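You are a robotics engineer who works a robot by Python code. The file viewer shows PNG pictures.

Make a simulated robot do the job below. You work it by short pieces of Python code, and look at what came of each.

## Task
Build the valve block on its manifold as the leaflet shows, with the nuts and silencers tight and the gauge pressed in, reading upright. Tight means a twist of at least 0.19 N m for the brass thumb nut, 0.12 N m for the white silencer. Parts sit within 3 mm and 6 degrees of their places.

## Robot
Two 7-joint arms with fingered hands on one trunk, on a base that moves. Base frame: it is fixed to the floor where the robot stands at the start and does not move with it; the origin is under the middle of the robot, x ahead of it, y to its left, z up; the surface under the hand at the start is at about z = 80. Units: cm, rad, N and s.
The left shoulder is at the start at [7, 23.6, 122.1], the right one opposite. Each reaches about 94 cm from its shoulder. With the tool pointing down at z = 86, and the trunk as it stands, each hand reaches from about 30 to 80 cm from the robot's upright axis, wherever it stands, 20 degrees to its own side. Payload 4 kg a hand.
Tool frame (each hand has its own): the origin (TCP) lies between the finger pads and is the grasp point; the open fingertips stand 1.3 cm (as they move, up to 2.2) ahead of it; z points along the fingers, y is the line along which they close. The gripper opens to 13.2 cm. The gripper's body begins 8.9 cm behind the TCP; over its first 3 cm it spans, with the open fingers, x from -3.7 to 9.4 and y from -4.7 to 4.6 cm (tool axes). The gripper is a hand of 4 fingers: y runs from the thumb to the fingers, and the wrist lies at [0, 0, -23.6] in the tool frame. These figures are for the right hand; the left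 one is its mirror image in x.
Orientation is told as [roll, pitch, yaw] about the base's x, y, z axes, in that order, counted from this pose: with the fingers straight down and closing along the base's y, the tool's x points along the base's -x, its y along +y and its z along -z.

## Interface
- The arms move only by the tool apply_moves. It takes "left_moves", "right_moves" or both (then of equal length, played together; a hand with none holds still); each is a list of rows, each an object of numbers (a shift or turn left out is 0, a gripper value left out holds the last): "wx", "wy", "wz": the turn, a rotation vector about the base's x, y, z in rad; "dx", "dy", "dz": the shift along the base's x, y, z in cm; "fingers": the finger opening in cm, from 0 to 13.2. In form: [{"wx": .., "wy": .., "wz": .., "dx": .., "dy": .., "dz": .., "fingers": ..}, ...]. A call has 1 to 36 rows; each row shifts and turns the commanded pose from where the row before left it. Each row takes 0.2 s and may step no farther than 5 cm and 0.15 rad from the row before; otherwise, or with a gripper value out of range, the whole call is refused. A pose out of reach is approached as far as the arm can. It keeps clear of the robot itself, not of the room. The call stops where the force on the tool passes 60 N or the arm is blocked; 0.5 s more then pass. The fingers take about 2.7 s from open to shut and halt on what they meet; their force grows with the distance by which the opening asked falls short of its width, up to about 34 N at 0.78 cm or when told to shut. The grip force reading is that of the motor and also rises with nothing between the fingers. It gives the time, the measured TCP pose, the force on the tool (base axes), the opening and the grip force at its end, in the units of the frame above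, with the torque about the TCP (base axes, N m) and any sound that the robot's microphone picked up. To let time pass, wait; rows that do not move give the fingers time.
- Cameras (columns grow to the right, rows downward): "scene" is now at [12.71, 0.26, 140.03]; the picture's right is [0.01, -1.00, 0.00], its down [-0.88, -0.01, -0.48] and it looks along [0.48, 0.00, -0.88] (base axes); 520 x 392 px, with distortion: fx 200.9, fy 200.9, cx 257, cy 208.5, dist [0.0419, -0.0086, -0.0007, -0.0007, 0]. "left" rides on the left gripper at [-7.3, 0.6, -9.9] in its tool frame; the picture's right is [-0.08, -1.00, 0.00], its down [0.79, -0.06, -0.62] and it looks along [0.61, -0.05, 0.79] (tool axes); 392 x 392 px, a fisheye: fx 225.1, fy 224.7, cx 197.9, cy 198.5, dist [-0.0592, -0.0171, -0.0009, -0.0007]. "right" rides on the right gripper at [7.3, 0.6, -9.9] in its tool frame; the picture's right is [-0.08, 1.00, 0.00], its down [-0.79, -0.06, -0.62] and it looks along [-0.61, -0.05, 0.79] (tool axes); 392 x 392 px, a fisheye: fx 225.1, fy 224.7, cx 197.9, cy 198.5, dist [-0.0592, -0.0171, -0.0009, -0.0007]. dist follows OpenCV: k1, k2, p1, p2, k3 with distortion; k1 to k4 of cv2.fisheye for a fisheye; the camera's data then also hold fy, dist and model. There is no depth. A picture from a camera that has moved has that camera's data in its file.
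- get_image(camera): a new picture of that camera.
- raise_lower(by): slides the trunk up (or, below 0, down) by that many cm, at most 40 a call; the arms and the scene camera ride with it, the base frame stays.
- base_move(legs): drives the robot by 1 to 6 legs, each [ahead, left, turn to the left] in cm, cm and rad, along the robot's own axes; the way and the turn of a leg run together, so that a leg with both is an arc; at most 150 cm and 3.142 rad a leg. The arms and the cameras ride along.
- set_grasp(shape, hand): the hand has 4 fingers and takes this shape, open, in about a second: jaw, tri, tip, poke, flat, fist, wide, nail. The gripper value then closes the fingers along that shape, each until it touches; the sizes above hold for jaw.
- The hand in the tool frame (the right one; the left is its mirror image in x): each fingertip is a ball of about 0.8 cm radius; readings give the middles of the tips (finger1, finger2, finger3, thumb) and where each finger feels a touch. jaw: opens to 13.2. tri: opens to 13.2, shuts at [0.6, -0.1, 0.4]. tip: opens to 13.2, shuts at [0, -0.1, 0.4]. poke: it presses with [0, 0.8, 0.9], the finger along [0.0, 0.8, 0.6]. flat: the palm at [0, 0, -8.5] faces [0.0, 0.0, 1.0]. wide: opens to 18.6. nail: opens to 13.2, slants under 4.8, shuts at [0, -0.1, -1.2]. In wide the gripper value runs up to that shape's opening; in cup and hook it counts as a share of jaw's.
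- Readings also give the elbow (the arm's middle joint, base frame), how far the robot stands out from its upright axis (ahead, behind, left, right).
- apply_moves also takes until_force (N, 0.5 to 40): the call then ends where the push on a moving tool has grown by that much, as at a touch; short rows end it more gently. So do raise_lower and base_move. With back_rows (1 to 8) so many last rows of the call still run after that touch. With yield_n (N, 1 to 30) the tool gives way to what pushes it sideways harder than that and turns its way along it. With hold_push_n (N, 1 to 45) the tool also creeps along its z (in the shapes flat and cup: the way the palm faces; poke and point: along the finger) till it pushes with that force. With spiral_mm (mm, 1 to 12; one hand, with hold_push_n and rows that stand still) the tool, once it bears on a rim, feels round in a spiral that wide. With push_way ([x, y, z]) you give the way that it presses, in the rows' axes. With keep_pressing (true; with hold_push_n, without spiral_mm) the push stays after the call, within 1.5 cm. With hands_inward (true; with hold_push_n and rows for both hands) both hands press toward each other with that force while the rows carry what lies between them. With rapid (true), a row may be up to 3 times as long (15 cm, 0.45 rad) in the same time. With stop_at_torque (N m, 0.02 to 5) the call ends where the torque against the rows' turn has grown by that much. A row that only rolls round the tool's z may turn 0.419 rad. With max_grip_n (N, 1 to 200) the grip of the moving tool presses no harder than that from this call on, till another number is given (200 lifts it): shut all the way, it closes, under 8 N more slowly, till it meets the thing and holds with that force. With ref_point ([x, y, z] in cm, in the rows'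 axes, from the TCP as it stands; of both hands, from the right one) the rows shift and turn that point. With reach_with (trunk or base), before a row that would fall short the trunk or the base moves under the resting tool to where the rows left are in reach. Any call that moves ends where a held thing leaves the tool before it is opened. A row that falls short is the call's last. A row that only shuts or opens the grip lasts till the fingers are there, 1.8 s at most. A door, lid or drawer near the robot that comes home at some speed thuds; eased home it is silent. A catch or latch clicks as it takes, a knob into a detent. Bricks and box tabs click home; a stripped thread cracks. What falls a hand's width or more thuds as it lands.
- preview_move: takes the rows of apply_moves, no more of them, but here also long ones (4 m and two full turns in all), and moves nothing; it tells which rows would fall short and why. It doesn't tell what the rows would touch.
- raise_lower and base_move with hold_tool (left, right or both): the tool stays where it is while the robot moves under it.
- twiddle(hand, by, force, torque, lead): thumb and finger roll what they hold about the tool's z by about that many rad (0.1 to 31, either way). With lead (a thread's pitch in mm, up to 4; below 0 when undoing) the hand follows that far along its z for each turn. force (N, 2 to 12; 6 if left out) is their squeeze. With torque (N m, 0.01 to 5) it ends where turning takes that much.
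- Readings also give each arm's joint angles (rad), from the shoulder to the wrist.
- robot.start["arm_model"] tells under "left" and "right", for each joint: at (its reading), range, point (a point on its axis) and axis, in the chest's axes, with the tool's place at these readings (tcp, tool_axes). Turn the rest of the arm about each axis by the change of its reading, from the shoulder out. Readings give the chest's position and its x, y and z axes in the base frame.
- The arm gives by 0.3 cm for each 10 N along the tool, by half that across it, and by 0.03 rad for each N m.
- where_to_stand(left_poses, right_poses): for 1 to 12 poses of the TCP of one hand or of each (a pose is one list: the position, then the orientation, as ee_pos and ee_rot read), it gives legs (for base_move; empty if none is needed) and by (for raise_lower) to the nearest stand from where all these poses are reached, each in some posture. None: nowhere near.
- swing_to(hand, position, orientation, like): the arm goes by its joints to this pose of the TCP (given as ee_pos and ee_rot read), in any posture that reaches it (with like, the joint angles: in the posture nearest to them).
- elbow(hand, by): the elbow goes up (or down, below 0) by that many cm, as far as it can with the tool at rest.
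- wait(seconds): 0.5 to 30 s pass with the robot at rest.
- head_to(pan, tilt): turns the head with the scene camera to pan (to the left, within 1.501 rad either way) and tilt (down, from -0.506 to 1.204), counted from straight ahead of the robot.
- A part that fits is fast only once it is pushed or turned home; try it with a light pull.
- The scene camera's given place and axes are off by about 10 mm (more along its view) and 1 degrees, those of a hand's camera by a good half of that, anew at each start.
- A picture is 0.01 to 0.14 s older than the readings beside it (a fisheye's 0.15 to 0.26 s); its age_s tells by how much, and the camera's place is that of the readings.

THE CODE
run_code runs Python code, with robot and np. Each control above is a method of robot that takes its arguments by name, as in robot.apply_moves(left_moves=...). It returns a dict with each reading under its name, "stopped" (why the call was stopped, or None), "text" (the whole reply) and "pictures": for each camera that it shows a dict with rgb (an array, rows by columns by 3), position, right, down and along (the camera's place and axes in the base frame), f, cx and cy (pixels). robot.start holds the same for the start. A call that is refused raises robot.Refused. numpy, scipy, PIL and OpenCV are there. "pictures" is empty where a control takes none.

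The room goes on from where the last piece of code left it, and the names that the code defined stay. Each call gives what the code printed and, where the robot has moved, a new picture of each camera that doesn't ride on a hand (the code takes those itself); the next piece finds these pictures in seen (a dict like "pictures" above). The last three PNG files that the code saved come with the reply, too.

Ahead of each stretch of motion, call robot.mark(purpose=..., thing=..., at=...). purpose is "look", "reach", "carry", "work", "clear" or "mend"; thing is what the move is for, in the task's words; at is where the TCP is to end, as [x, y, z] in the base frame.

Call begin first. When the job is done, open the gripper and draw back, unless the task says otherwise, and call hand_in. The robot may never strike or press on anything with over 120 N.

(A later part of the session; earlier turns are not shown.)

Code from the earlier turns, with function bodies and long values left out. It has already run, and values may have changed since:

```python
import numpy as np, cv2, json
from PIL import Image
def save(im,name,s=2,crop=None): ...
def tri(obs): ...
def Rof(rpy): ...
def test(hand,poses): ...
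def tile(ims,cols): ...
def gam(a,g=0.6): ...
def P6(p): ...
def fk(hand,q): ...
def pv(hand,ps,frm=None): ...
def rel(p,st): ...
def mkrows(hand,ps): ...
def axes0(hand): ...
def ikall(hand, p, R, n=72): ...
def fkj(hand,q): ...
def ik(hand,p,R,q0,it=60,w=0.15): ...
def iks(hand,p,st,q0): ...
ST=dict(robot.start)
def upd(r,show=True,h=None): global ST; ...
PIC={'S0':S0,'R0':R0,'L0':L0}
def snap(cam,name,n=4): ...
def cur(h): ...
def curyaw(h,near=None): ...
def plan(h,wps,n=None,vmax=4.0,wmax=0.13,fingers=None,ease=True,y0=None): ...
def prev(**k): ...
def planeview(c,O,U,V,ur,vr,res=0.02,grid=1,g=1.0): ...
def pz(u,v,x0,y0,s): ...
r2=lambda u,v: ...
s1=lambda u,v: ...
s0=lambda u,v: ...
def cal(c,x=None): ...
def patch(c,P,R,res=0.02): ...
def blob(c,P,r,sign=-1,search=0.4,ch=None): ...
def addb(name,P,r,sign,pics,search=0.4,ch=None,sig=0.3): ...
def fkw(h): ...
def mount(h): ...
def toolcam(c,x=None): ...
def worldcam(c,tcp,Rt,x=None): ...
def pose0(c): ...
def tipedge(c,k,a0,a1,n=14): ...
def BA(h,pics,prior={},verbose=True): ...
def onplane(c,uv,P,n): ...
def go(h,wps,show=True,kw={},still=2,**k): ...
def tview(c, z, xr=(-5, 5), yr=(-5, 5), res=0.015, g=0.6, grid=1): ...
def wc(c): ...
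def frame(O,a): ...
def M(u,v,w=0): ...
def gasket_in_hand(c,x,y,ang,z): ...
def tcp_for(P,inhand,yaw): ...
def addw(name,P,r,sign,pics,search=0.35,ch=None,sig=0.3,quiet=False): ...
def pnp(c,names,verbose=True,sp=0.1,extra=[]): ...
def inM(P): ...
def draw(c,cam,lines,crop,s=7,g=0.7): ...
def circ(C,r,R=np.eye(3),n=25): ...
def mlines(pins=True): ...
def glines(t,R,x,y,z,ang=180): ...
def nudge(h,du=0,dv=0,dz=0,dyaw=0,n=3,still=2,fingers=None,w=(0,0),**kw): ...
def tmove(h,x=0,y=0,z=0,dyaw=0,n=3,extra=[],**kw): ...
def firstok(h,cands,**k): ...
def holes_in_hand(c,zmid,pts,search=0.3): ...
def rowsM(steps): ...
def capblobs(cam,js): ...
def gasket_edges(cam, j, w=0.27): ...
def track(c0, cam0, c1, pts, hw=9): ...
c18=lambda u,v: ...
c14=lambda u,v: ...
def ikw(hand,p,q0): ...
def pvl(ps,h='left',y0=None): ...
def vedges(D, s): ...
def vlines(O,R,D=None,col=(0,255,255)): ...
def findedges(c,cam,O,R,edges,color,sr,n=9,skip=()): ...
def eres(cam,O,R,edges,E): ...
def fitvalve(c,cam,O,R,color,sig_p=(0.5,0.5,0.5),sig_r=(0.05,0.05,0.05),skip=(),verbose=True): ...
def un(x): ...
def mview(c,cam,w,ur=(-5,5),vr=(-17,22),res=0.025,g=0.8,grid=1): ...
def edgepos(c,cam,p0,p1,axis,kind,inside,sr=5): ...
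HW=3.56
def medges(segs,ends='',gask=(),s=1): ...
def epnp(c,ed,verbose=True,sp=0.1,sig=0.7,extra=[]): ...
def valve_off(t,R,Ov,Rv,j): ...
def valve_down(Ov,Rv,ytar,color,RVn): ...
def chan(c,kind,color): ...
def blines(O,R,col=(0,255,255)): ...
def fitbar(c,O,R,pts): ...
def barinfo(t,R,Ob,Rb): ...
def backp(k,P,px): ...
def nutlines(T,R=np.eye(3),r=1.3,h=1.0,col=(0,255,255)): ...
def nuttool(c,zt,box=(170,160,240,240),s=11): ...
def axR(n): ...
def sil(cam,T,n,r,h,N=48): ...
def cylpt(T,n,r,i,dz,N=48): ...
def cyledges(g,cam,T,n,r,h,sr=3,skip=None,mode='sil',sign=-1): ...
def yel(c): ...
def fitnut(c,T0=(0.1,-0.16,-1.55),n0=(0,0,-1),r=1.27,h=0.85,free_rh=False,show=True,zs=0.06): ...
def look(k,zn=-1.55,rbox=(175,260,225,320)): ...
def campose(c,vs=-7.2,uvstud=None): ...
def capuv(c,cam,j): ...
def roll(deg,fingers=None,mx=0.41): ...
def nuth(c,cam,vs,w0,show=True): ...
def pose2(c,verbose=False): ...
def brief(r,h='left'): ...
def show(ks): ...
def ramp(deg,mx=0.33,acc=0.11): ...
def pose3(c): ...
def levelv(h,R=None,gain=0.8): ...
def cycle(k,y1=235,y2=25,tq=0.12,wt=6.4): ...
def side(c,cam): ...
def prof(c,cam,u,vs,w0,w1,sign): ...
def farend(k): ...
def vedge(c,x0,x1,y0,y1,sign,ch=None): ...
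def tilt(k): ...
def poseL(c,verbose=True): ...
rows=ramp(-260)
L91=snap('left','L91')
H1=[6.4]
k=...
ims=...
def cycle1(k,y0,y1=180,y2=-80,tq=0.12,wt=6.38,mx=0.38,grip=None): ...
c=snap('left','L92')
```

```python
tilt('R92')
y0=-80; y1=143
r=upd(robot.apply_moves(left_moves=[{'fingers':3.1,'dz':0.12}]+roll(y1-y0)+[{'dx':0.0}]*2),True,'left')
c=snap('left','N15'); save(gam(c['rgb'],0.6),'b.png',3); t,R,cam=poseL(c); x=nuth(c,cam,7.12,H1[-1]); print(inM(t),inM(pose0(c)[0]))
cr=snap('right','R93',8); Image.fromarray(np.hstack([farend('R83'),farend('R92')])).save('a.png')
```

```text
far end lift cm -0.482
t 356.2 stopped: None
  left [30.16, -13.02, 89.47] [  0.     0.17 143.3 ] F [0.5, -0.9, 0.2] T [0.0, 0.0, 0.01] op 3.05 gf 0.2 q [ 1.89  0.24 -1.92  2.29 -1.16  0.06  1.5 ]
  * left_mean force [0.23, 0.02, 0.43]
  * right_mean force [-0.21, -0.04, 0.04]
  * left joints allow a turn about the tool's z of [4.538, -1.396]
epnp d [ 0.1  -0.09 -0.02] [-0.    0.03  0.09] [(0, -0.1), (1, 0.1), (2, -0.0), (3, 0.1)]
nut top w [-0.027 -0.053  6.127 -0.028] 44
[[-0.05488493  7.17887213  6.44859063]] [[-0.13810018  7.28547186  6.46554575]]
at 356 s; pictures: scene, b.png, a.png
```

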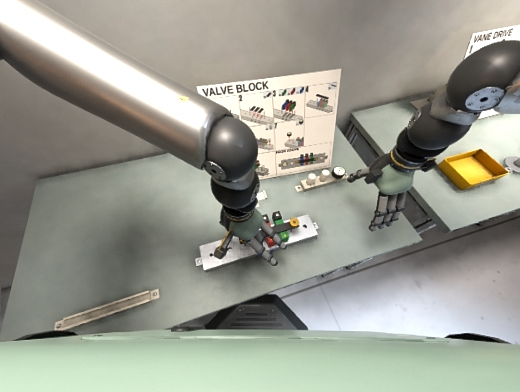

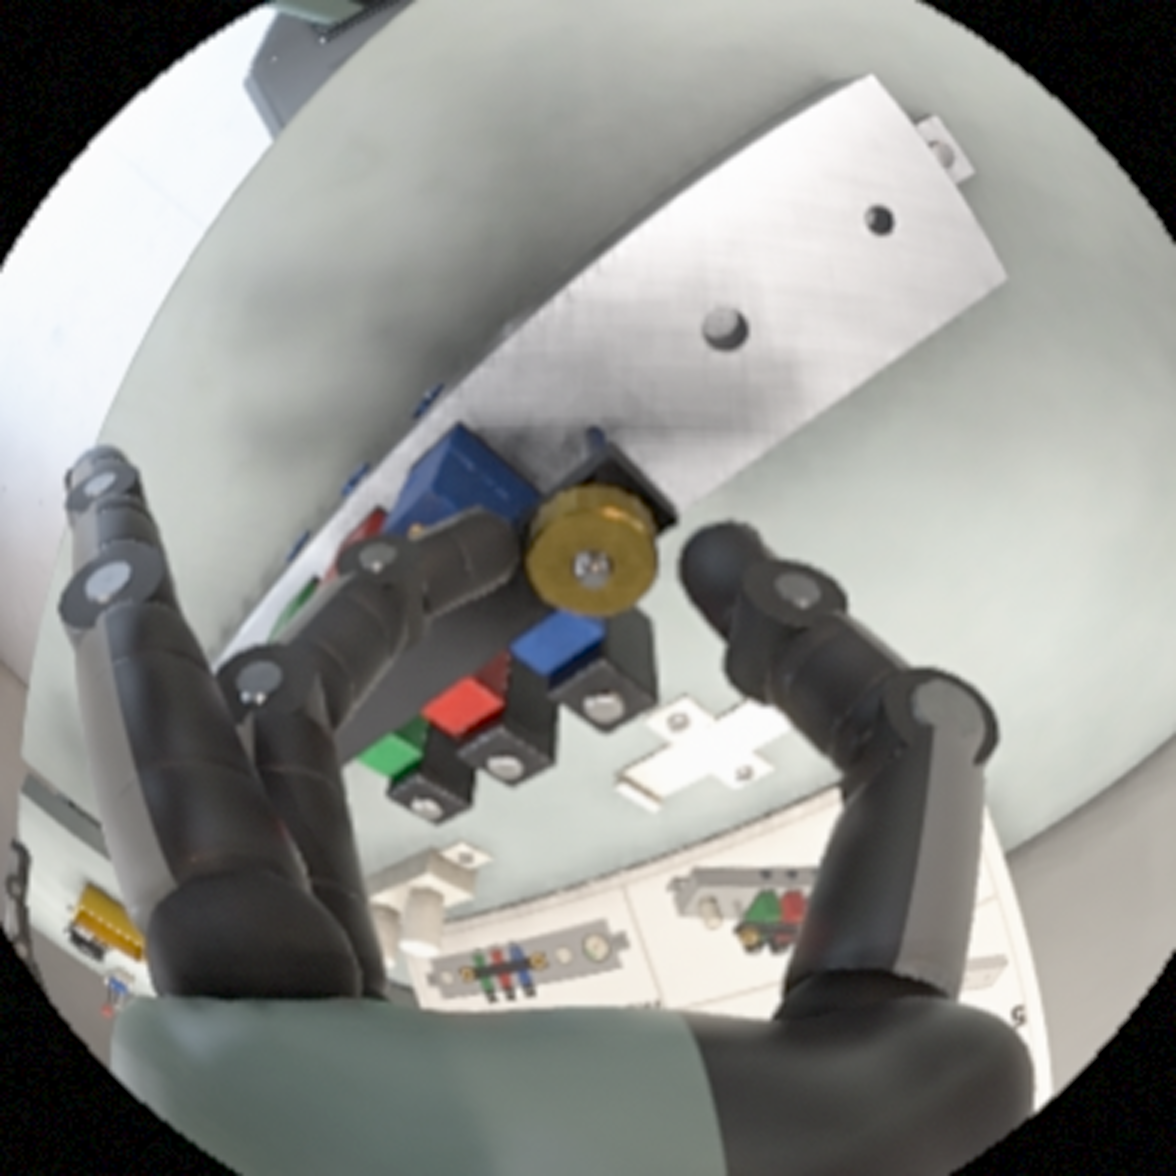

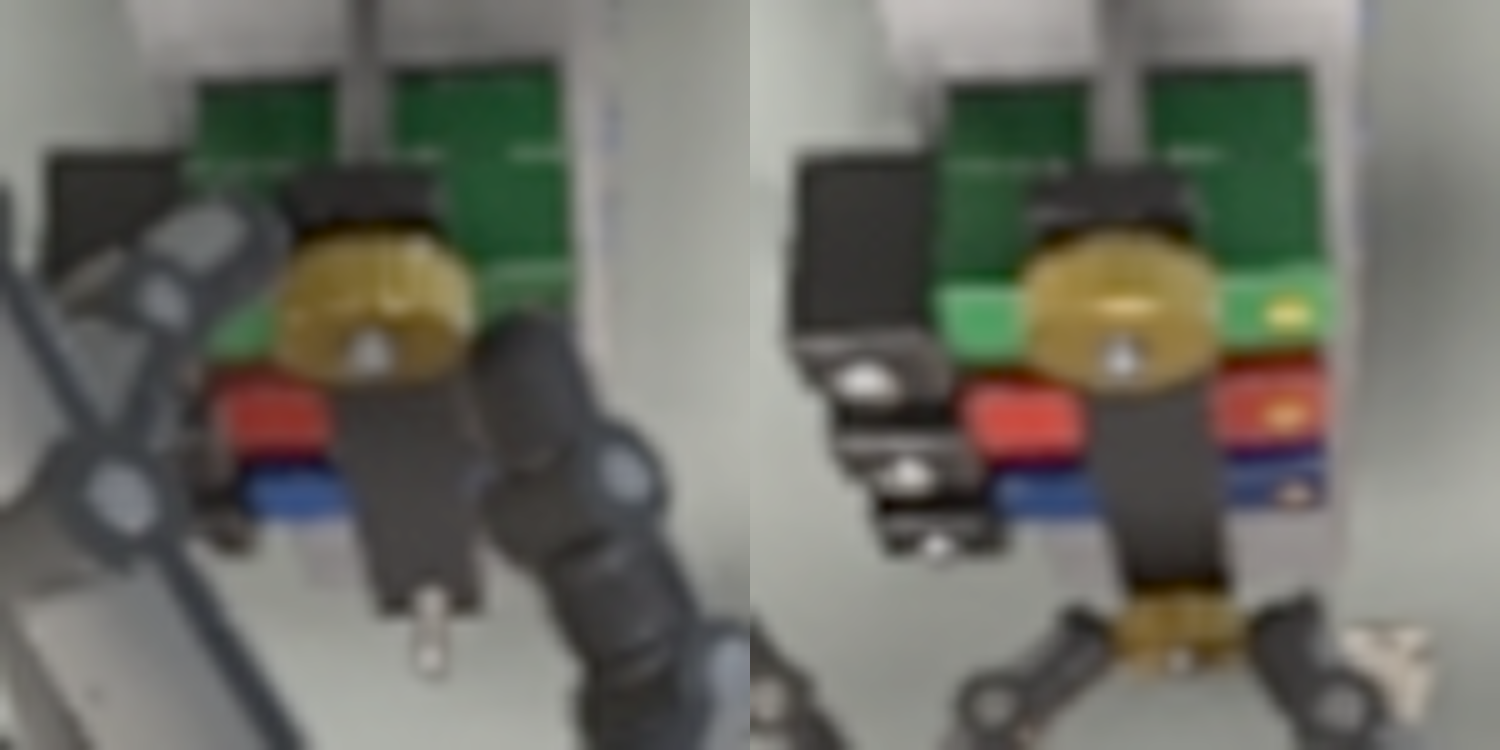

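```python
d=M(0,7.09,6.14)-t
r=upd(robot.apply_moves(left_moves=[dict(dx=float(d[0]),dy=float(d[1]),dz=float(d[2]),fingers=1.5),{'fingers':1.2},{'fingers':1.2}],max_grip_n=14),True,'left')
r=upd(robot.apply_moves(left_moves=ramp(-88,0.15,0.07)+[{'dx':0.0}],stop_at_torque=0.13),True,'left')
c=snap('left','L94'); save(gam(c['rgb'],0.6),'b.png',3); print(inM(pose0(c)[0]))
```

```text
t 357.6 stopped: None
  left [30.04, -13.0, 89.15] [ 2.3000e-01 -1.1000e-01  1.4307e+02] F [-3.8, 1.1, -0.3] T [-0.04, 0.09, -0.05] op 2.21 gf 14.2 q [ 1.88  0.24 -1.93  2.28 -1.16  0.05  1.49]
  * left_mean force [-2.05, 0.93, 0.28]
  * left_touch [None, [0.17, 1.49, 0.91], None, [0.21, -1.11, 0.31]]
  * right_mean force [0.25, -0.1, 0.65]
  * left joints allow a turn about the tool's z of [4.538, -1.396]
t 360.5 stopped: stopped in row 13 (left hand): the torque grew by the amount asked; the commanded pose is now the measured one
  left [30.14, -13.09, 89.05] [ 0.46  0.17 61.65] F [2.0, -1.0, 0.7] T [0.05, 0.09, -0.03] op 2.1 gf 14.0 q [ 1.96  0.22 -1.99  2.29 -1.07  0.09  0.08]
  * left_touch [None, [-0.38, 1.43, 1.08], None, [0.13, -1.29, 0.26]]
  * left joints allow a turn about the tool's z of [3.142, -2.967]
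  * stopped in row 13 (left hand) the torque grew by the amount asked; the commanded pose is now the measured one
[[-0.04805295  7.21013214  5.97200525]]
at 361 s; pictures: scene, b.png
```

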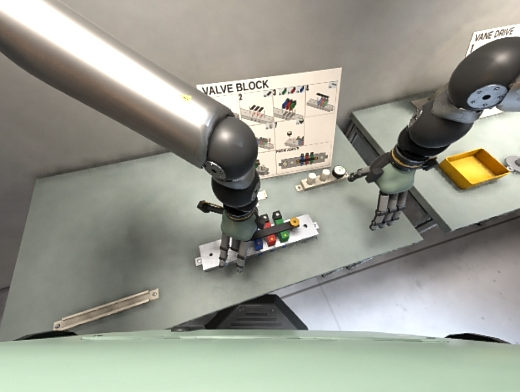

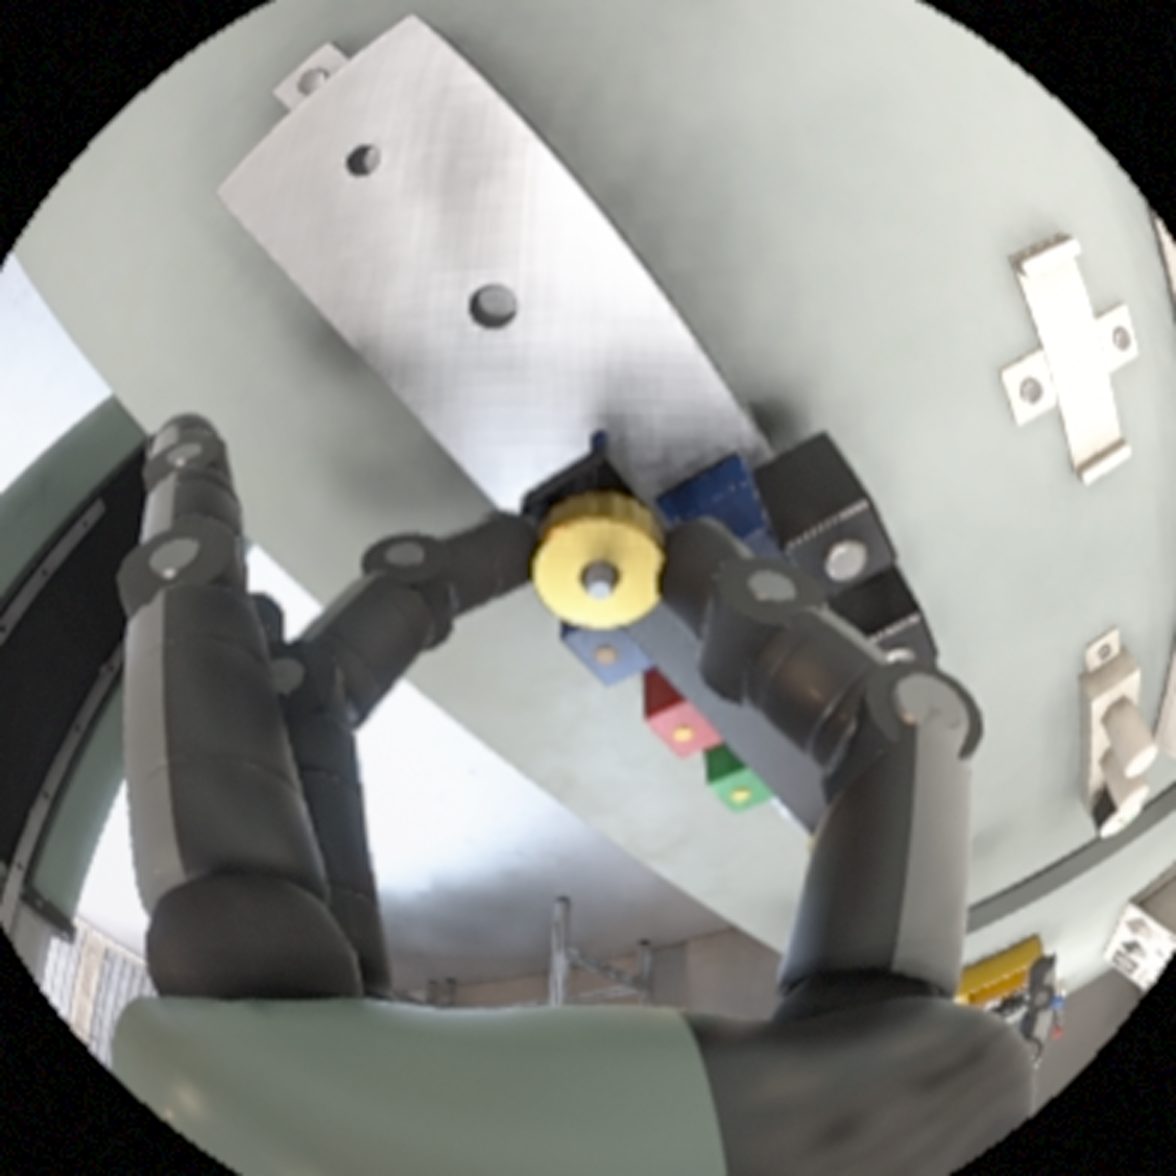

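```python
ims=[]
for k in('L82','N15','L79','L94','L81','L92'):
    c=PIC[k]; tc=toolcam(c); a=planeview(tc,[0,0,0.2],[0,-1,0],[1,0,0],(-1.8,1.8),(-1.8,1.8),0.007,0,0.7); cv2.putText(a,k,(5,15),0,0.5,(255,0,0),1); ims.append(a)
Image.fromarray(np.vstack([np.hstack(ims[0::2]),np.hstack(ims[1::2])])).save('a.png')
```

```text
at 361 s; pictures: a.png
```

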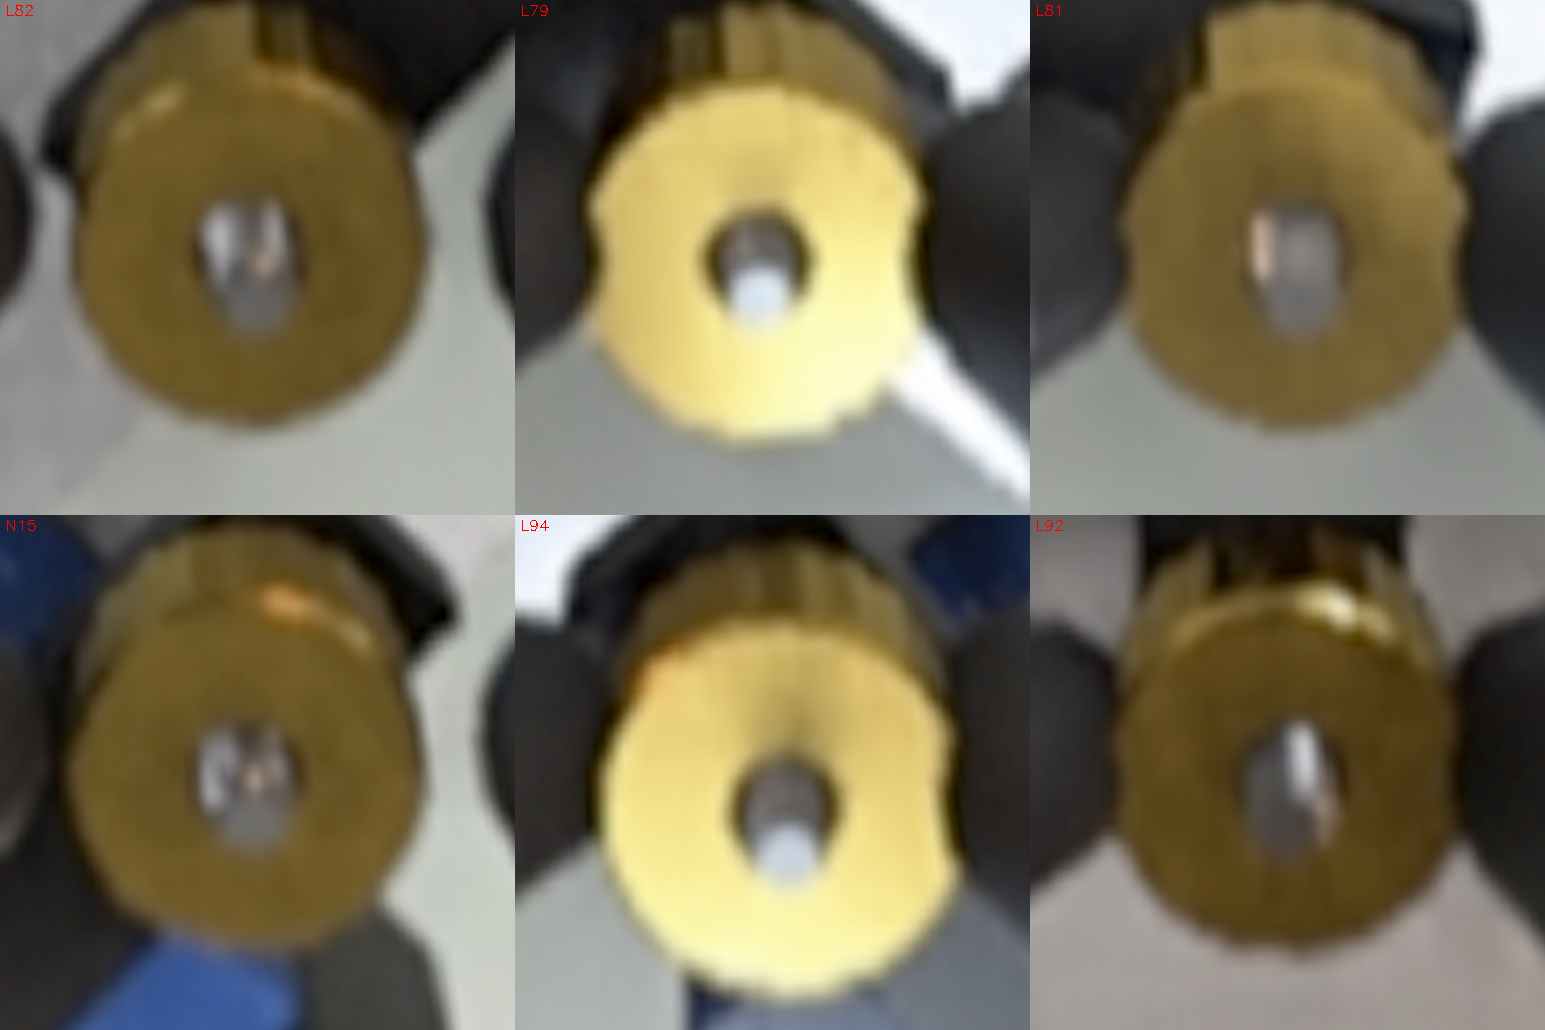

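```python
t,R,cam=poseL(L94:=snap('left','L94')); print(inM(t)); d=M(0,7.09,6.33)-t; w=levelv('left',R)
r=upd(robot.apply_moves(left_moves=[{'fingers':2.9},dict(dx=float(d[0]),dy=float(d[1]),dz=float(d[2]),wx=float(w[0]),wy=float(w[1])),{'fingers':1.5},{'fingers':1.5}],max_grip_n=10),True,'left')
print(inM(cur('left')[0]))
r=upd(robot.apply_moves(left_moves=ramp(-62-92,0.2,0.08)+[{'dx':0.0}],stop_at_torque=0.11),True,'left')
c=snap('left','L95'); save(gam(c['rgb'],0.6),'b.png',3); print(inM(pose0(c)[0]))
```

```text
epnp d [ 0.05 -0.02  0.09] [-0.02  0.01  1.3 ] [(0, -0.1), (1, -0.2), (2, -0.1), (3, 0.1)]
[[-3.81695956e-03  7.17980046e+00  6.05986326e+00]]
t 363.2 stopped: None
  left [30.13, -13.21, 89.4] [2.900e-01 6.000e-02 6.171e+01] F [-0.7, 0.3, 0.0] T [-0.01, 0.02, 0.02] op 2.12 gf 10.3 q [ 1.97  0.22 -1.99  2.29 -1.07  0.09  0.09]
  * left_mean force [-0.52, -0.6, -0.44]
  * left_touch [None, [-0.03, 1.15, 0.58], None, [0.06, -1.33, 0.3]]
  * right_mean force [-0.01, -0.07, -0.06]
  * left joints allow a turn about the tool's z of [3.142, -2.967]
[[-0.14325895  7.14601494  6.37      ]]
t 366.2 stopped: stopped in row 11 (left hand): the torque grew by the amount asked; the commanded pose is now the measured one
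  left [30.15, -13.17, 89.4] [  0.17   0.46 -44.75] F [-0.9, 1.2, 1.0] T [0.0, 0.01, 0.09] op 2.1 gf 9.8 q [ 2.07  0.16 -2.08  2.29 -0.95  0.12 -1.74]
  * left_touch [None, [-0.09, 1.28, 0.44], None, [0.1, -1.2, 0.27]]
  * left joints allow a turn about the tool's z of [1.222, -4.712]
  * stopped in row 11 (left hand) the torque grew by the amount asked; the commanded pose is now the measured one
[[-0.08385888  7.13009115  6.29961927]]
at 366 s; pictures: scene, b.png
```

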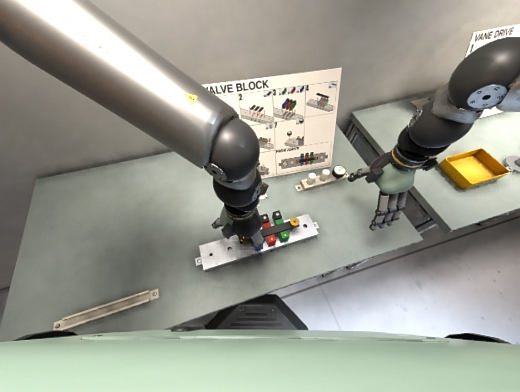

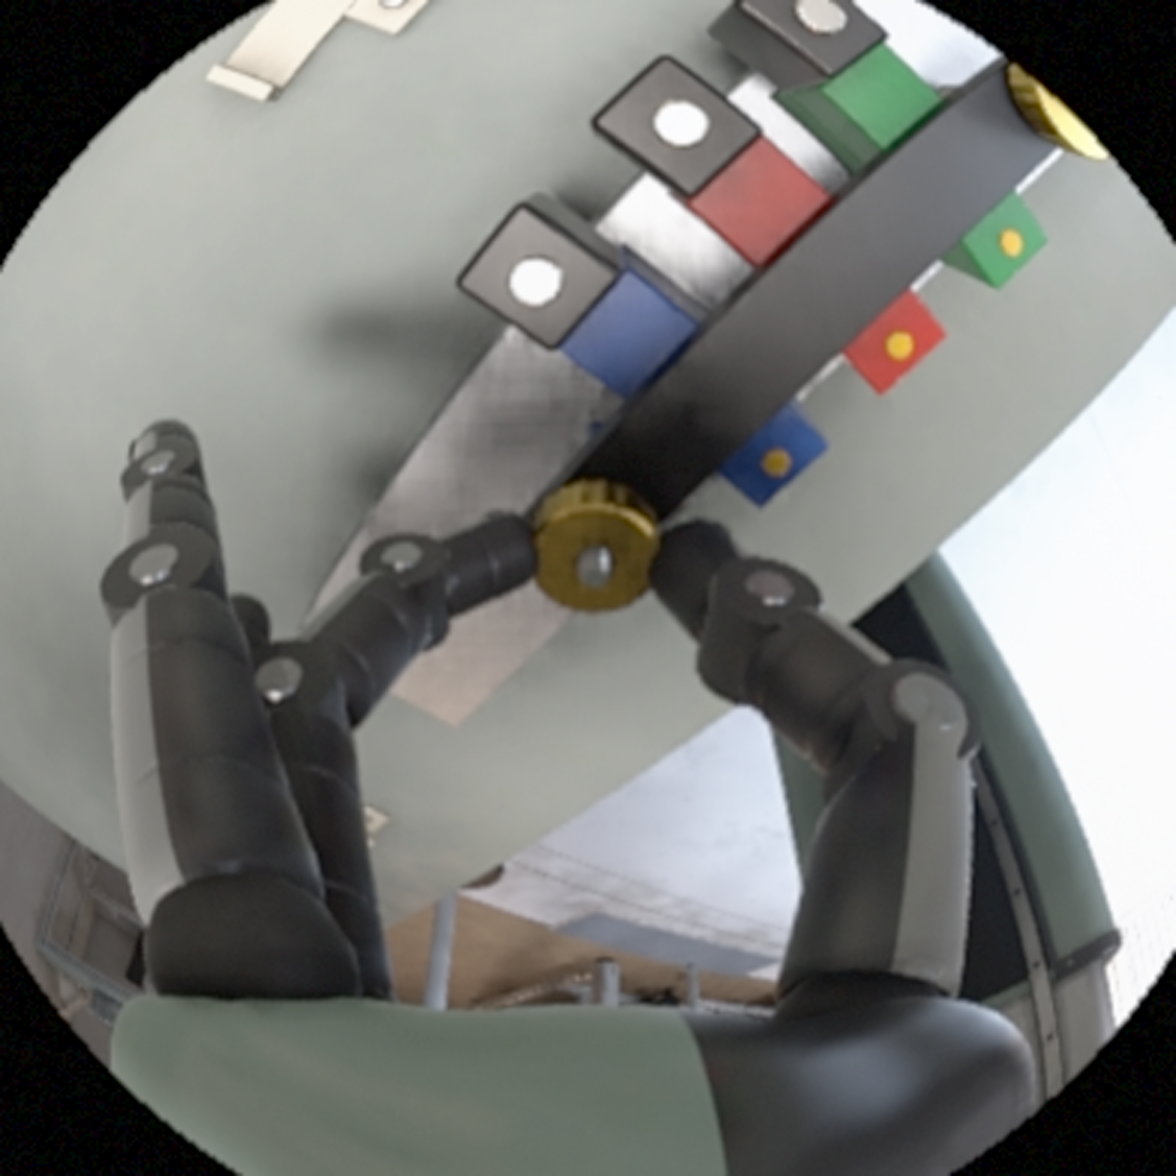

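```python
r=upd(robot.apply_moves(left_moves=[{'fingers':2.7},{'dz':-0.14},{'fingers':1.0},{'fingers':1.0}],max_grip_n=22),True,'left')
r=upd(robot.apply_moves(left_moves=[{'wz':-0.06}]*16,stop_at_torque=0.28),True,'left')
c=snap('left','L96'); save(gam(c['rgb'],0.6),'b.png',3); print(inM(pose0(c)[0]))
```

```text
t 368.5 stopped: None
  left [30.2, -13.06, 89.24] [  0.11   0.4  -44.58] F [-0.3, -0.6, 0.0] T [0.02, -0.02, 0.11] op 2.14 gf 22.3 q [ 2.06  0.16 -2.08  2.29 -0.95  0.11 -1.74]
  * left_mean force [-0.27, -0.42, 0.37]
  * left_touch [None, [-0.05, 1.26, 0.39], None, [0.07, -1.25, 0.26]]
  * right_mean force [0.05, -0.16, 0.19]
  * left joints allow a turn about the tool's z of [1.222, -4.712]
t 372.3 stopped: None
  left [30.2, -13.01, 89.23] [  0.17   0.46 -99.24] F [-0.7, 1.0, -0.5] T [-0.02, -0.02, 0.28] op 2.14 gf 22.1 q [ 2.12  0.13 -2.13  2.3  -0.88  0.12 -2.68]
  * left_touch [None, [-0.13, 1.35, 0.44], None, [0.08, -1.17, 0.25]]
  * left joints allow a turn about the tool's z of [0.349, -5.76]
[[-0.07263727  7.25945079  6.12084377]]
at 372 s; pictures: scene, b.png
```

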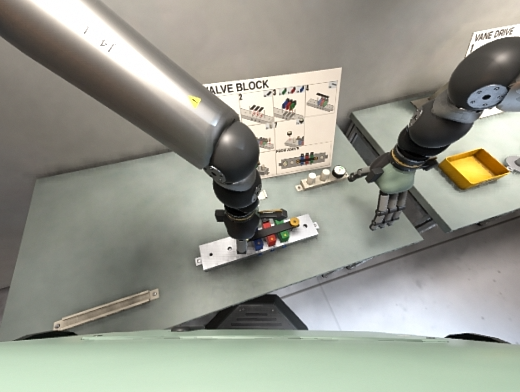

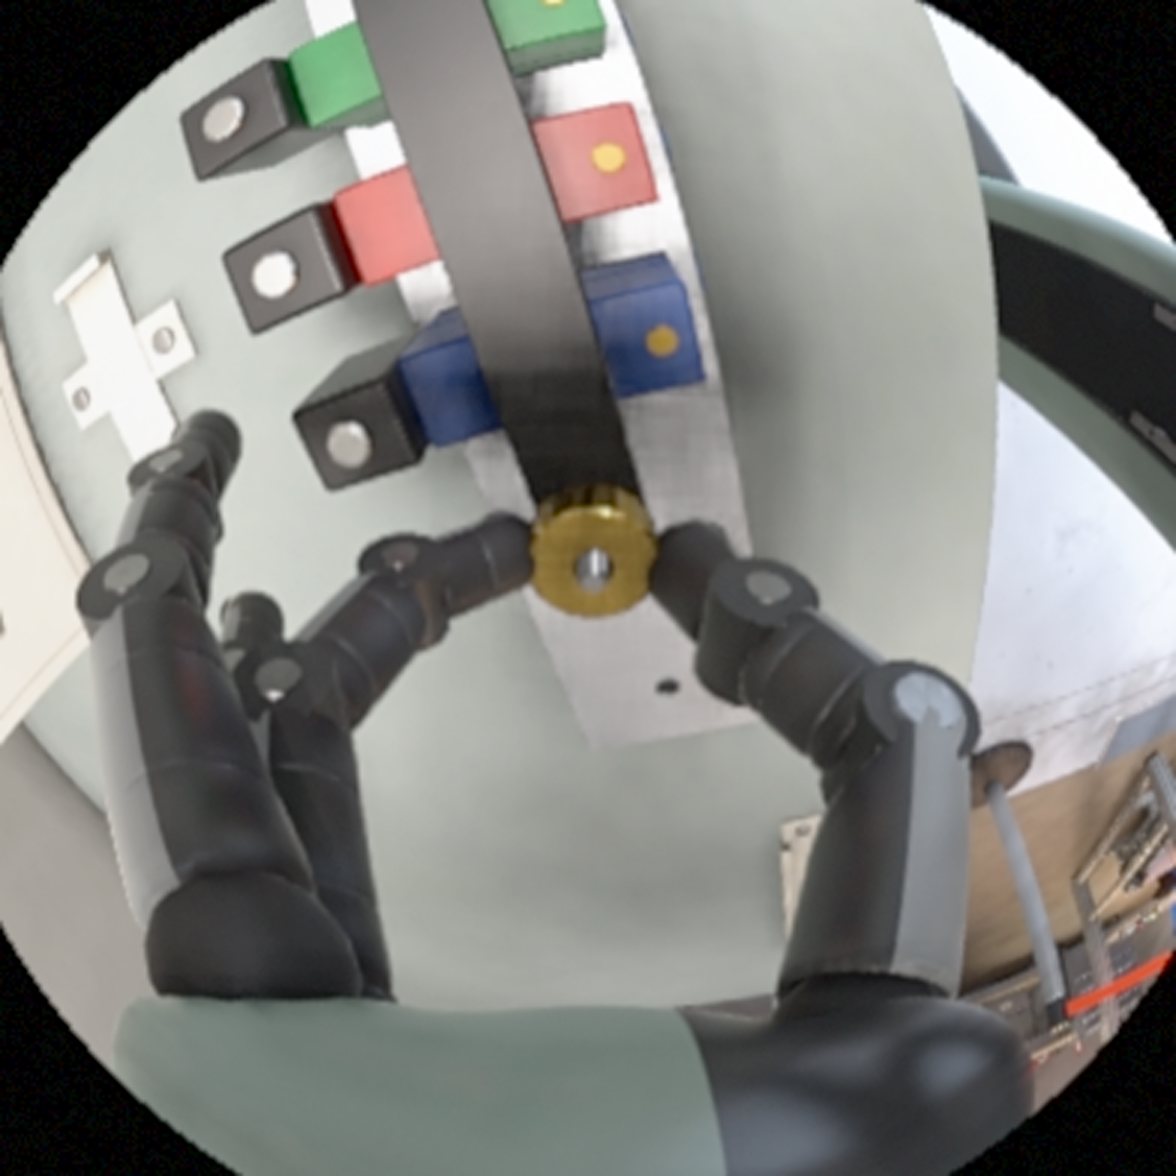

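```python
g=robot.get_image(camera='left'); print([k for k in g]); 
if 'left_ft_torque' in g: print([robot.get_image(camera='left')['left_ft_torque'][2] for i in range(8)])
ims=[]
for k in('L95','L96'):
    c=PIC[k]; tc=toolcam(c); a=planeview(tc,[0,0,0.2],[0,-1,0],[1,0,0],(-2.4,2.4),(-2.2,1.8),0.006,0,0.55); ims.append(a)
Image.fromarray(np.hstack(ims)).save('a.png')
```

```text
['stopped', 'text', 'taken', 'pictures']
at 372 s; pictures: a.png
```

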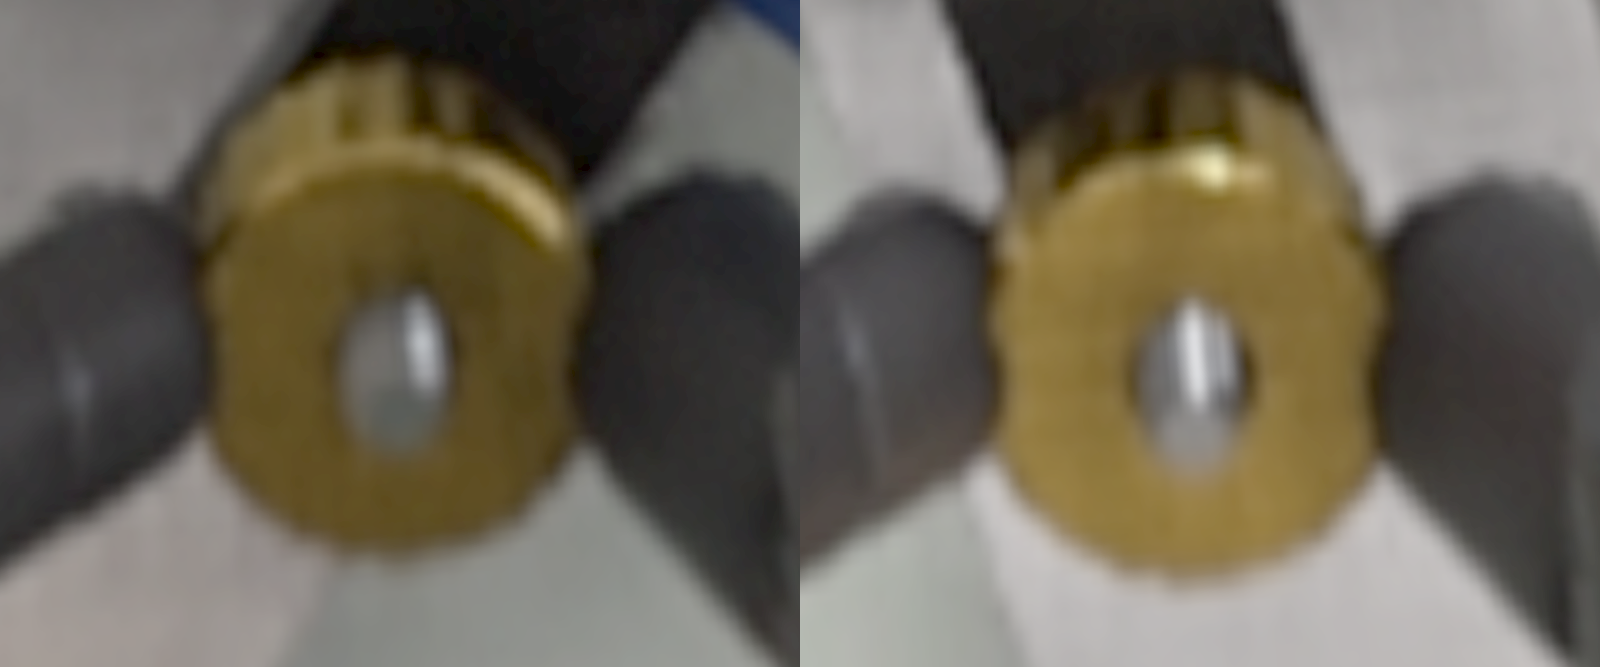

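```python
for i in range(2):
    r=upd(robot.wait(seconds=0.5),False); print(r['left_ft_torque'],r['left_mean force'],r.get('left_touch'))
```

```text
[0.02, -0.03, 0.29] [-0.39, 1.79, 0.56] [None, [-0.1, 1.39, 0.34], None, [0.11, -1.22, 0.29]]
[-0.02, -0.07, 0.25] [-0.19, 1.11, 0.64] [None, [-0.12, 1.32, 0.43], None, [0.09, -1.22, 0.29]]
at 373 s; pictures: scene
```

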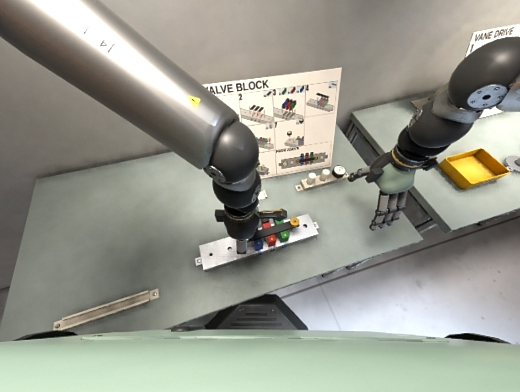

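```python
robot.mark(purpose='reach',thing='brass thumb nut',at=[float(x) for x in M(0,-7.2,6.2)])
r=upd(robot.apply_moves(left_moves=[{'fingers':3.5}]),False); brief(r)
C=[[(*M(0,7.1,7.9),-97),(*M(0,4.5,8.8),-88),(*M(0,-4.8,8.8),-55),(*M(0,-7.2,8.0),-47),(*M(0,-7.2,7.0),-47)]]
wp=firstok('left',C,vmax=2.6)
if wp:
    r=go('left',wp,still=3,vmax=2.6)
    c=snap('left','L97'); save(gam(c['rgb'],0.6),'b.png',3)
    t,R,cam=epnp(c,medges([(-14,-9.5)],'R')+[((HW,-9,0),(HW,-6.8,0),'m',(0,-8,0))],extra=[(M(0,-11.78,0),blob(wc(c),M(0,-11.78,0),0.55,-1,0.45)[0],0.5)])
    print(inM(t)); x=nuth(c,cam,-7.2,6.12)
```

```text
t 375.0 stop  yaw 260.5 F [-0.01, 0.26, 0.86] T [0.0, 0.02, -0.02] op 3.46 gf 0.0 []
0 ok 10
t 377.8 stopped: None
  left [32.76, -27.52, 90.23] [  0.     0.23 -47.21] F [0.7, 0.1, -0.1] T [0.03, 0.03, -0.03] op 3.49 gf 0.1 q [ 2.01 -0.15 -1.98  1.83 -1.    0.3  -1.84]
  * left_mean force [-0.16, 0.09, -0.25]
  * right_mean force [-0.15, -0.07, 0.46]
  * left joints allow a turn about the tool's z of [1.222, -4.887]
epnp d [-0.05  0.06  0.03] [0.   0.01 0.1 ] [(0, 0.0), (1, -0.1), (2, 0.0), (3, -0.1), (4, 0.0)]
[[-0.07246521 -7.42187477  7.2064056 ]]
nut top w [ 0.011  0.007  6.192 -0.023] 45
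at 378 s; pictures: scene, b.png
```

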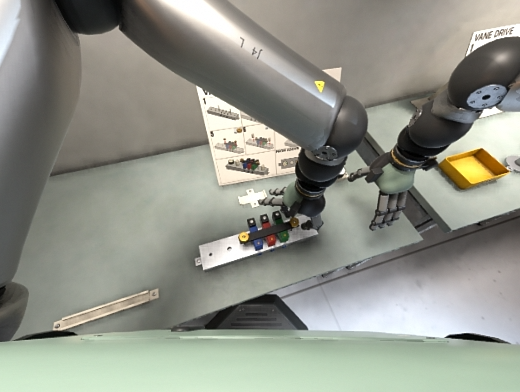

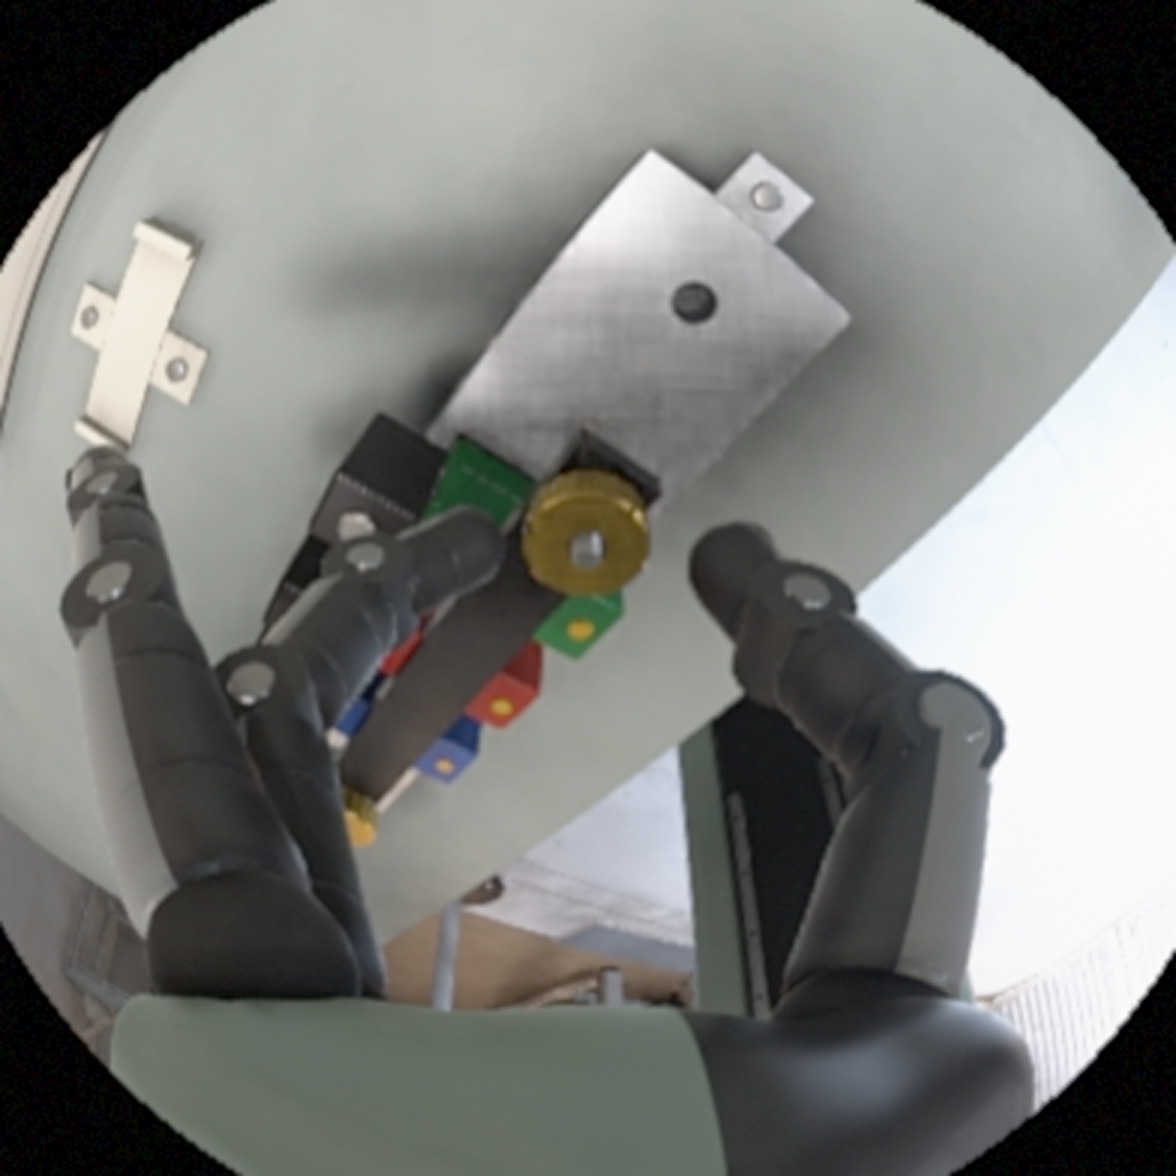

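```python
d=M(0,-7.2,6.2)-t
rows=[dict(dx=float(d[0]),dy=float(d[1]),dz=float(d[2]/2)),dict(dz=float(d[2]/2),fingers=3.1),{'fingers':1.0},{'fingers':1.0},{'fingers':1.0}]
r=upd(robot.apply_moves(left_moves=rows,max_grip_n=22),True,'left'); print(inM(cur('left')[0]))
r=upd(robot.apply_moves(left_moves=[{'wz':-0.06}]*17,stop_at_torque=0.27),True,'left')
c=snap('left','L98'); save(gam(c['rgb'],0.6),'b.png',3); print(inM(pose0(c)[0]))
```

```text
t 380.4 stopped: None
  left [32.66, -27.27, 89.1] [  0.11   0.17 -47.21] F [-0.9, -1.3, -0.8] T [0.03, 0.01, -0.05] op 2.02 gf 22.2 q [ 1.99 -0.16 -2.    1.84 -0.99  0.28 -1.84]
  * left_mean force [-0.85, -0.43, 0.21]
  * left_touch [None, [0.06, 1.16, 0.31], None, [0.01, -1.11, 0.2]]
  * right_mean force [-0.12, 0.21, -0.03]
  * left joints allow a turn about the tool's z of [1.222, -4.887]
[[-0.09318871 -7.13971196  6.07      ]]
t 384.1 stopped: None
  left [32.75, -27.13, 89.03] [  -0.11    0.11 -105.08] F [-2.7, 1.3, 0.1] T [0.01, -0.03, 0.19] op 2.05 gf 21.9 q [ 2.12 -0.21 -2.12  1.86 -0.79  0.34 -2.78]
  * left_touch [None, [-0.03, 1.27, 0.32], None, [-0.01, -1.19, 0.19]]
  * left joints allow a turn about the tool's z of [0.175, -5.934]
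[[-0.02885749 -7.09936977  6.03644181]]
at 384 s; pictures: scene, b.png
```

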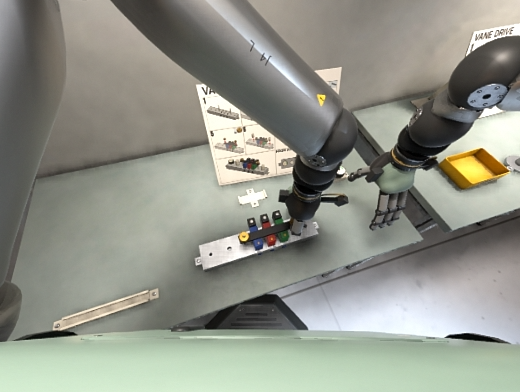

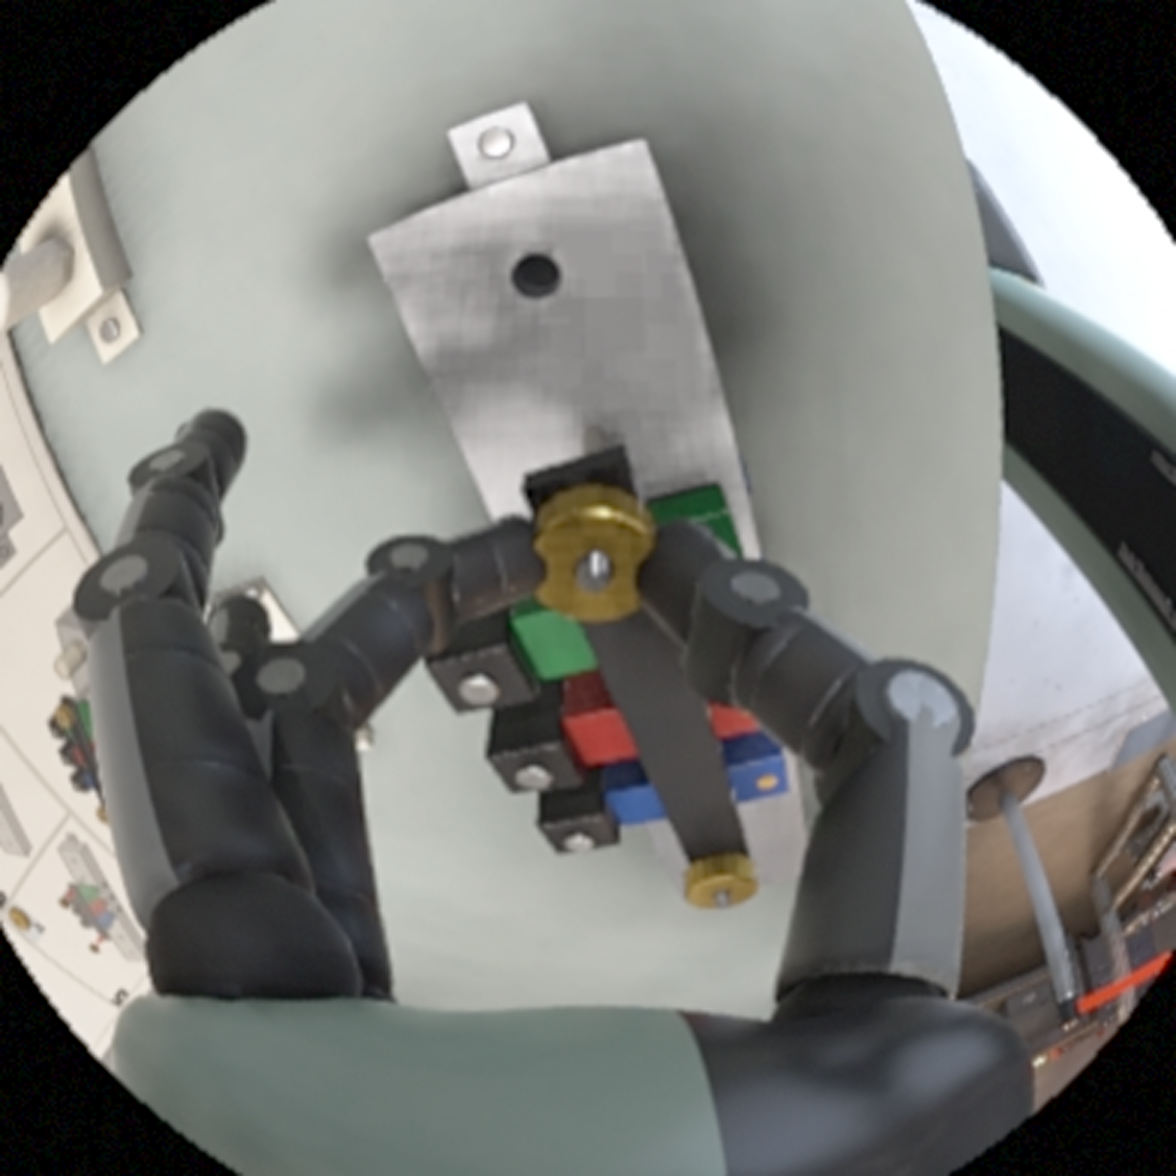

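```python
robot.mark(purpose='work',thing='brass thumb nut',at=[float(x) for x in M(0,-7.2,6.05)])
rows=[{'fingers':3.1}]+roll(40)+rowsM([(0,-0.05,-0.08)])+[{'fingers':1.0}]*3
r=upd(robot.apply_moves(left_moves=rows,max_grip_n=22),True,'left'); print(inM(cur('left')[0]))
r=upd(robot.apply_moves(left_moves=[{'wz':-0.055}]*10,stop_at_torque=0.32),True,'left')
r=upd(robot.wait(seconds=0.5),False); print(r['left_ft_torque'],r['left_mean force'],r.get('left_touch'))
c=snap('left','L99'); save(gam(c['rgb'],0.6),'b.png',3); print(inM(pose0(c)[0]))
```

```text
t 387.4 stopped: None
  left [32.77, -27.31, 89.07] [  0.11   0.17 -65.66] F [-1.1, 0.2, 0.1] T [-0.02, -0.02, 0.11] op 2.17 gf 22.1 q [ 2.03 -0.18 -2.04  1.84 -0.93  0.3  -2.14]
  * left_mean force [-0.67, -0.19, 0.06]
  * left_touch [None, [-0.08, 1.2, 0.37], None, [0.1, -1.21, 0.36]]
  * right_mean force [0.06, 0.15, 0.28]
  * left joints allow a turn about the tool's z of [0.873, -5.236]
[[ 0.00819422 -7.19820556  6.04      ]]
t 389.8 stopped: None
  left [32.79, -27.34, 89.1] [-6.000e-02 -1.100e-01 -9.677e+01] F [-0.2, 2.1, 0.7] T [0.02, -0.09, 0.16] op 2.13 gf 22.1 q [ 2.09 -0.2  -2.09  1.86 -0.83  0.32 -2.65]
  * left_touch [None, [-0.06, 1.22, 0.37], None, [0.16, -1.33, 0.32]]
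  * left joints allow a turn about the tool's z of [0.349, -5.76]
[0.02, -0.06, 0.16] [-0.62, 1.53, 0.14] [None, [-0.07, 1.19, 0.47], None, [0.16, -1.34, 0.25]]
[[-0.02798805 -7.25121679  6.03755434]]
at 390 s; pictures: scene, b.png
```

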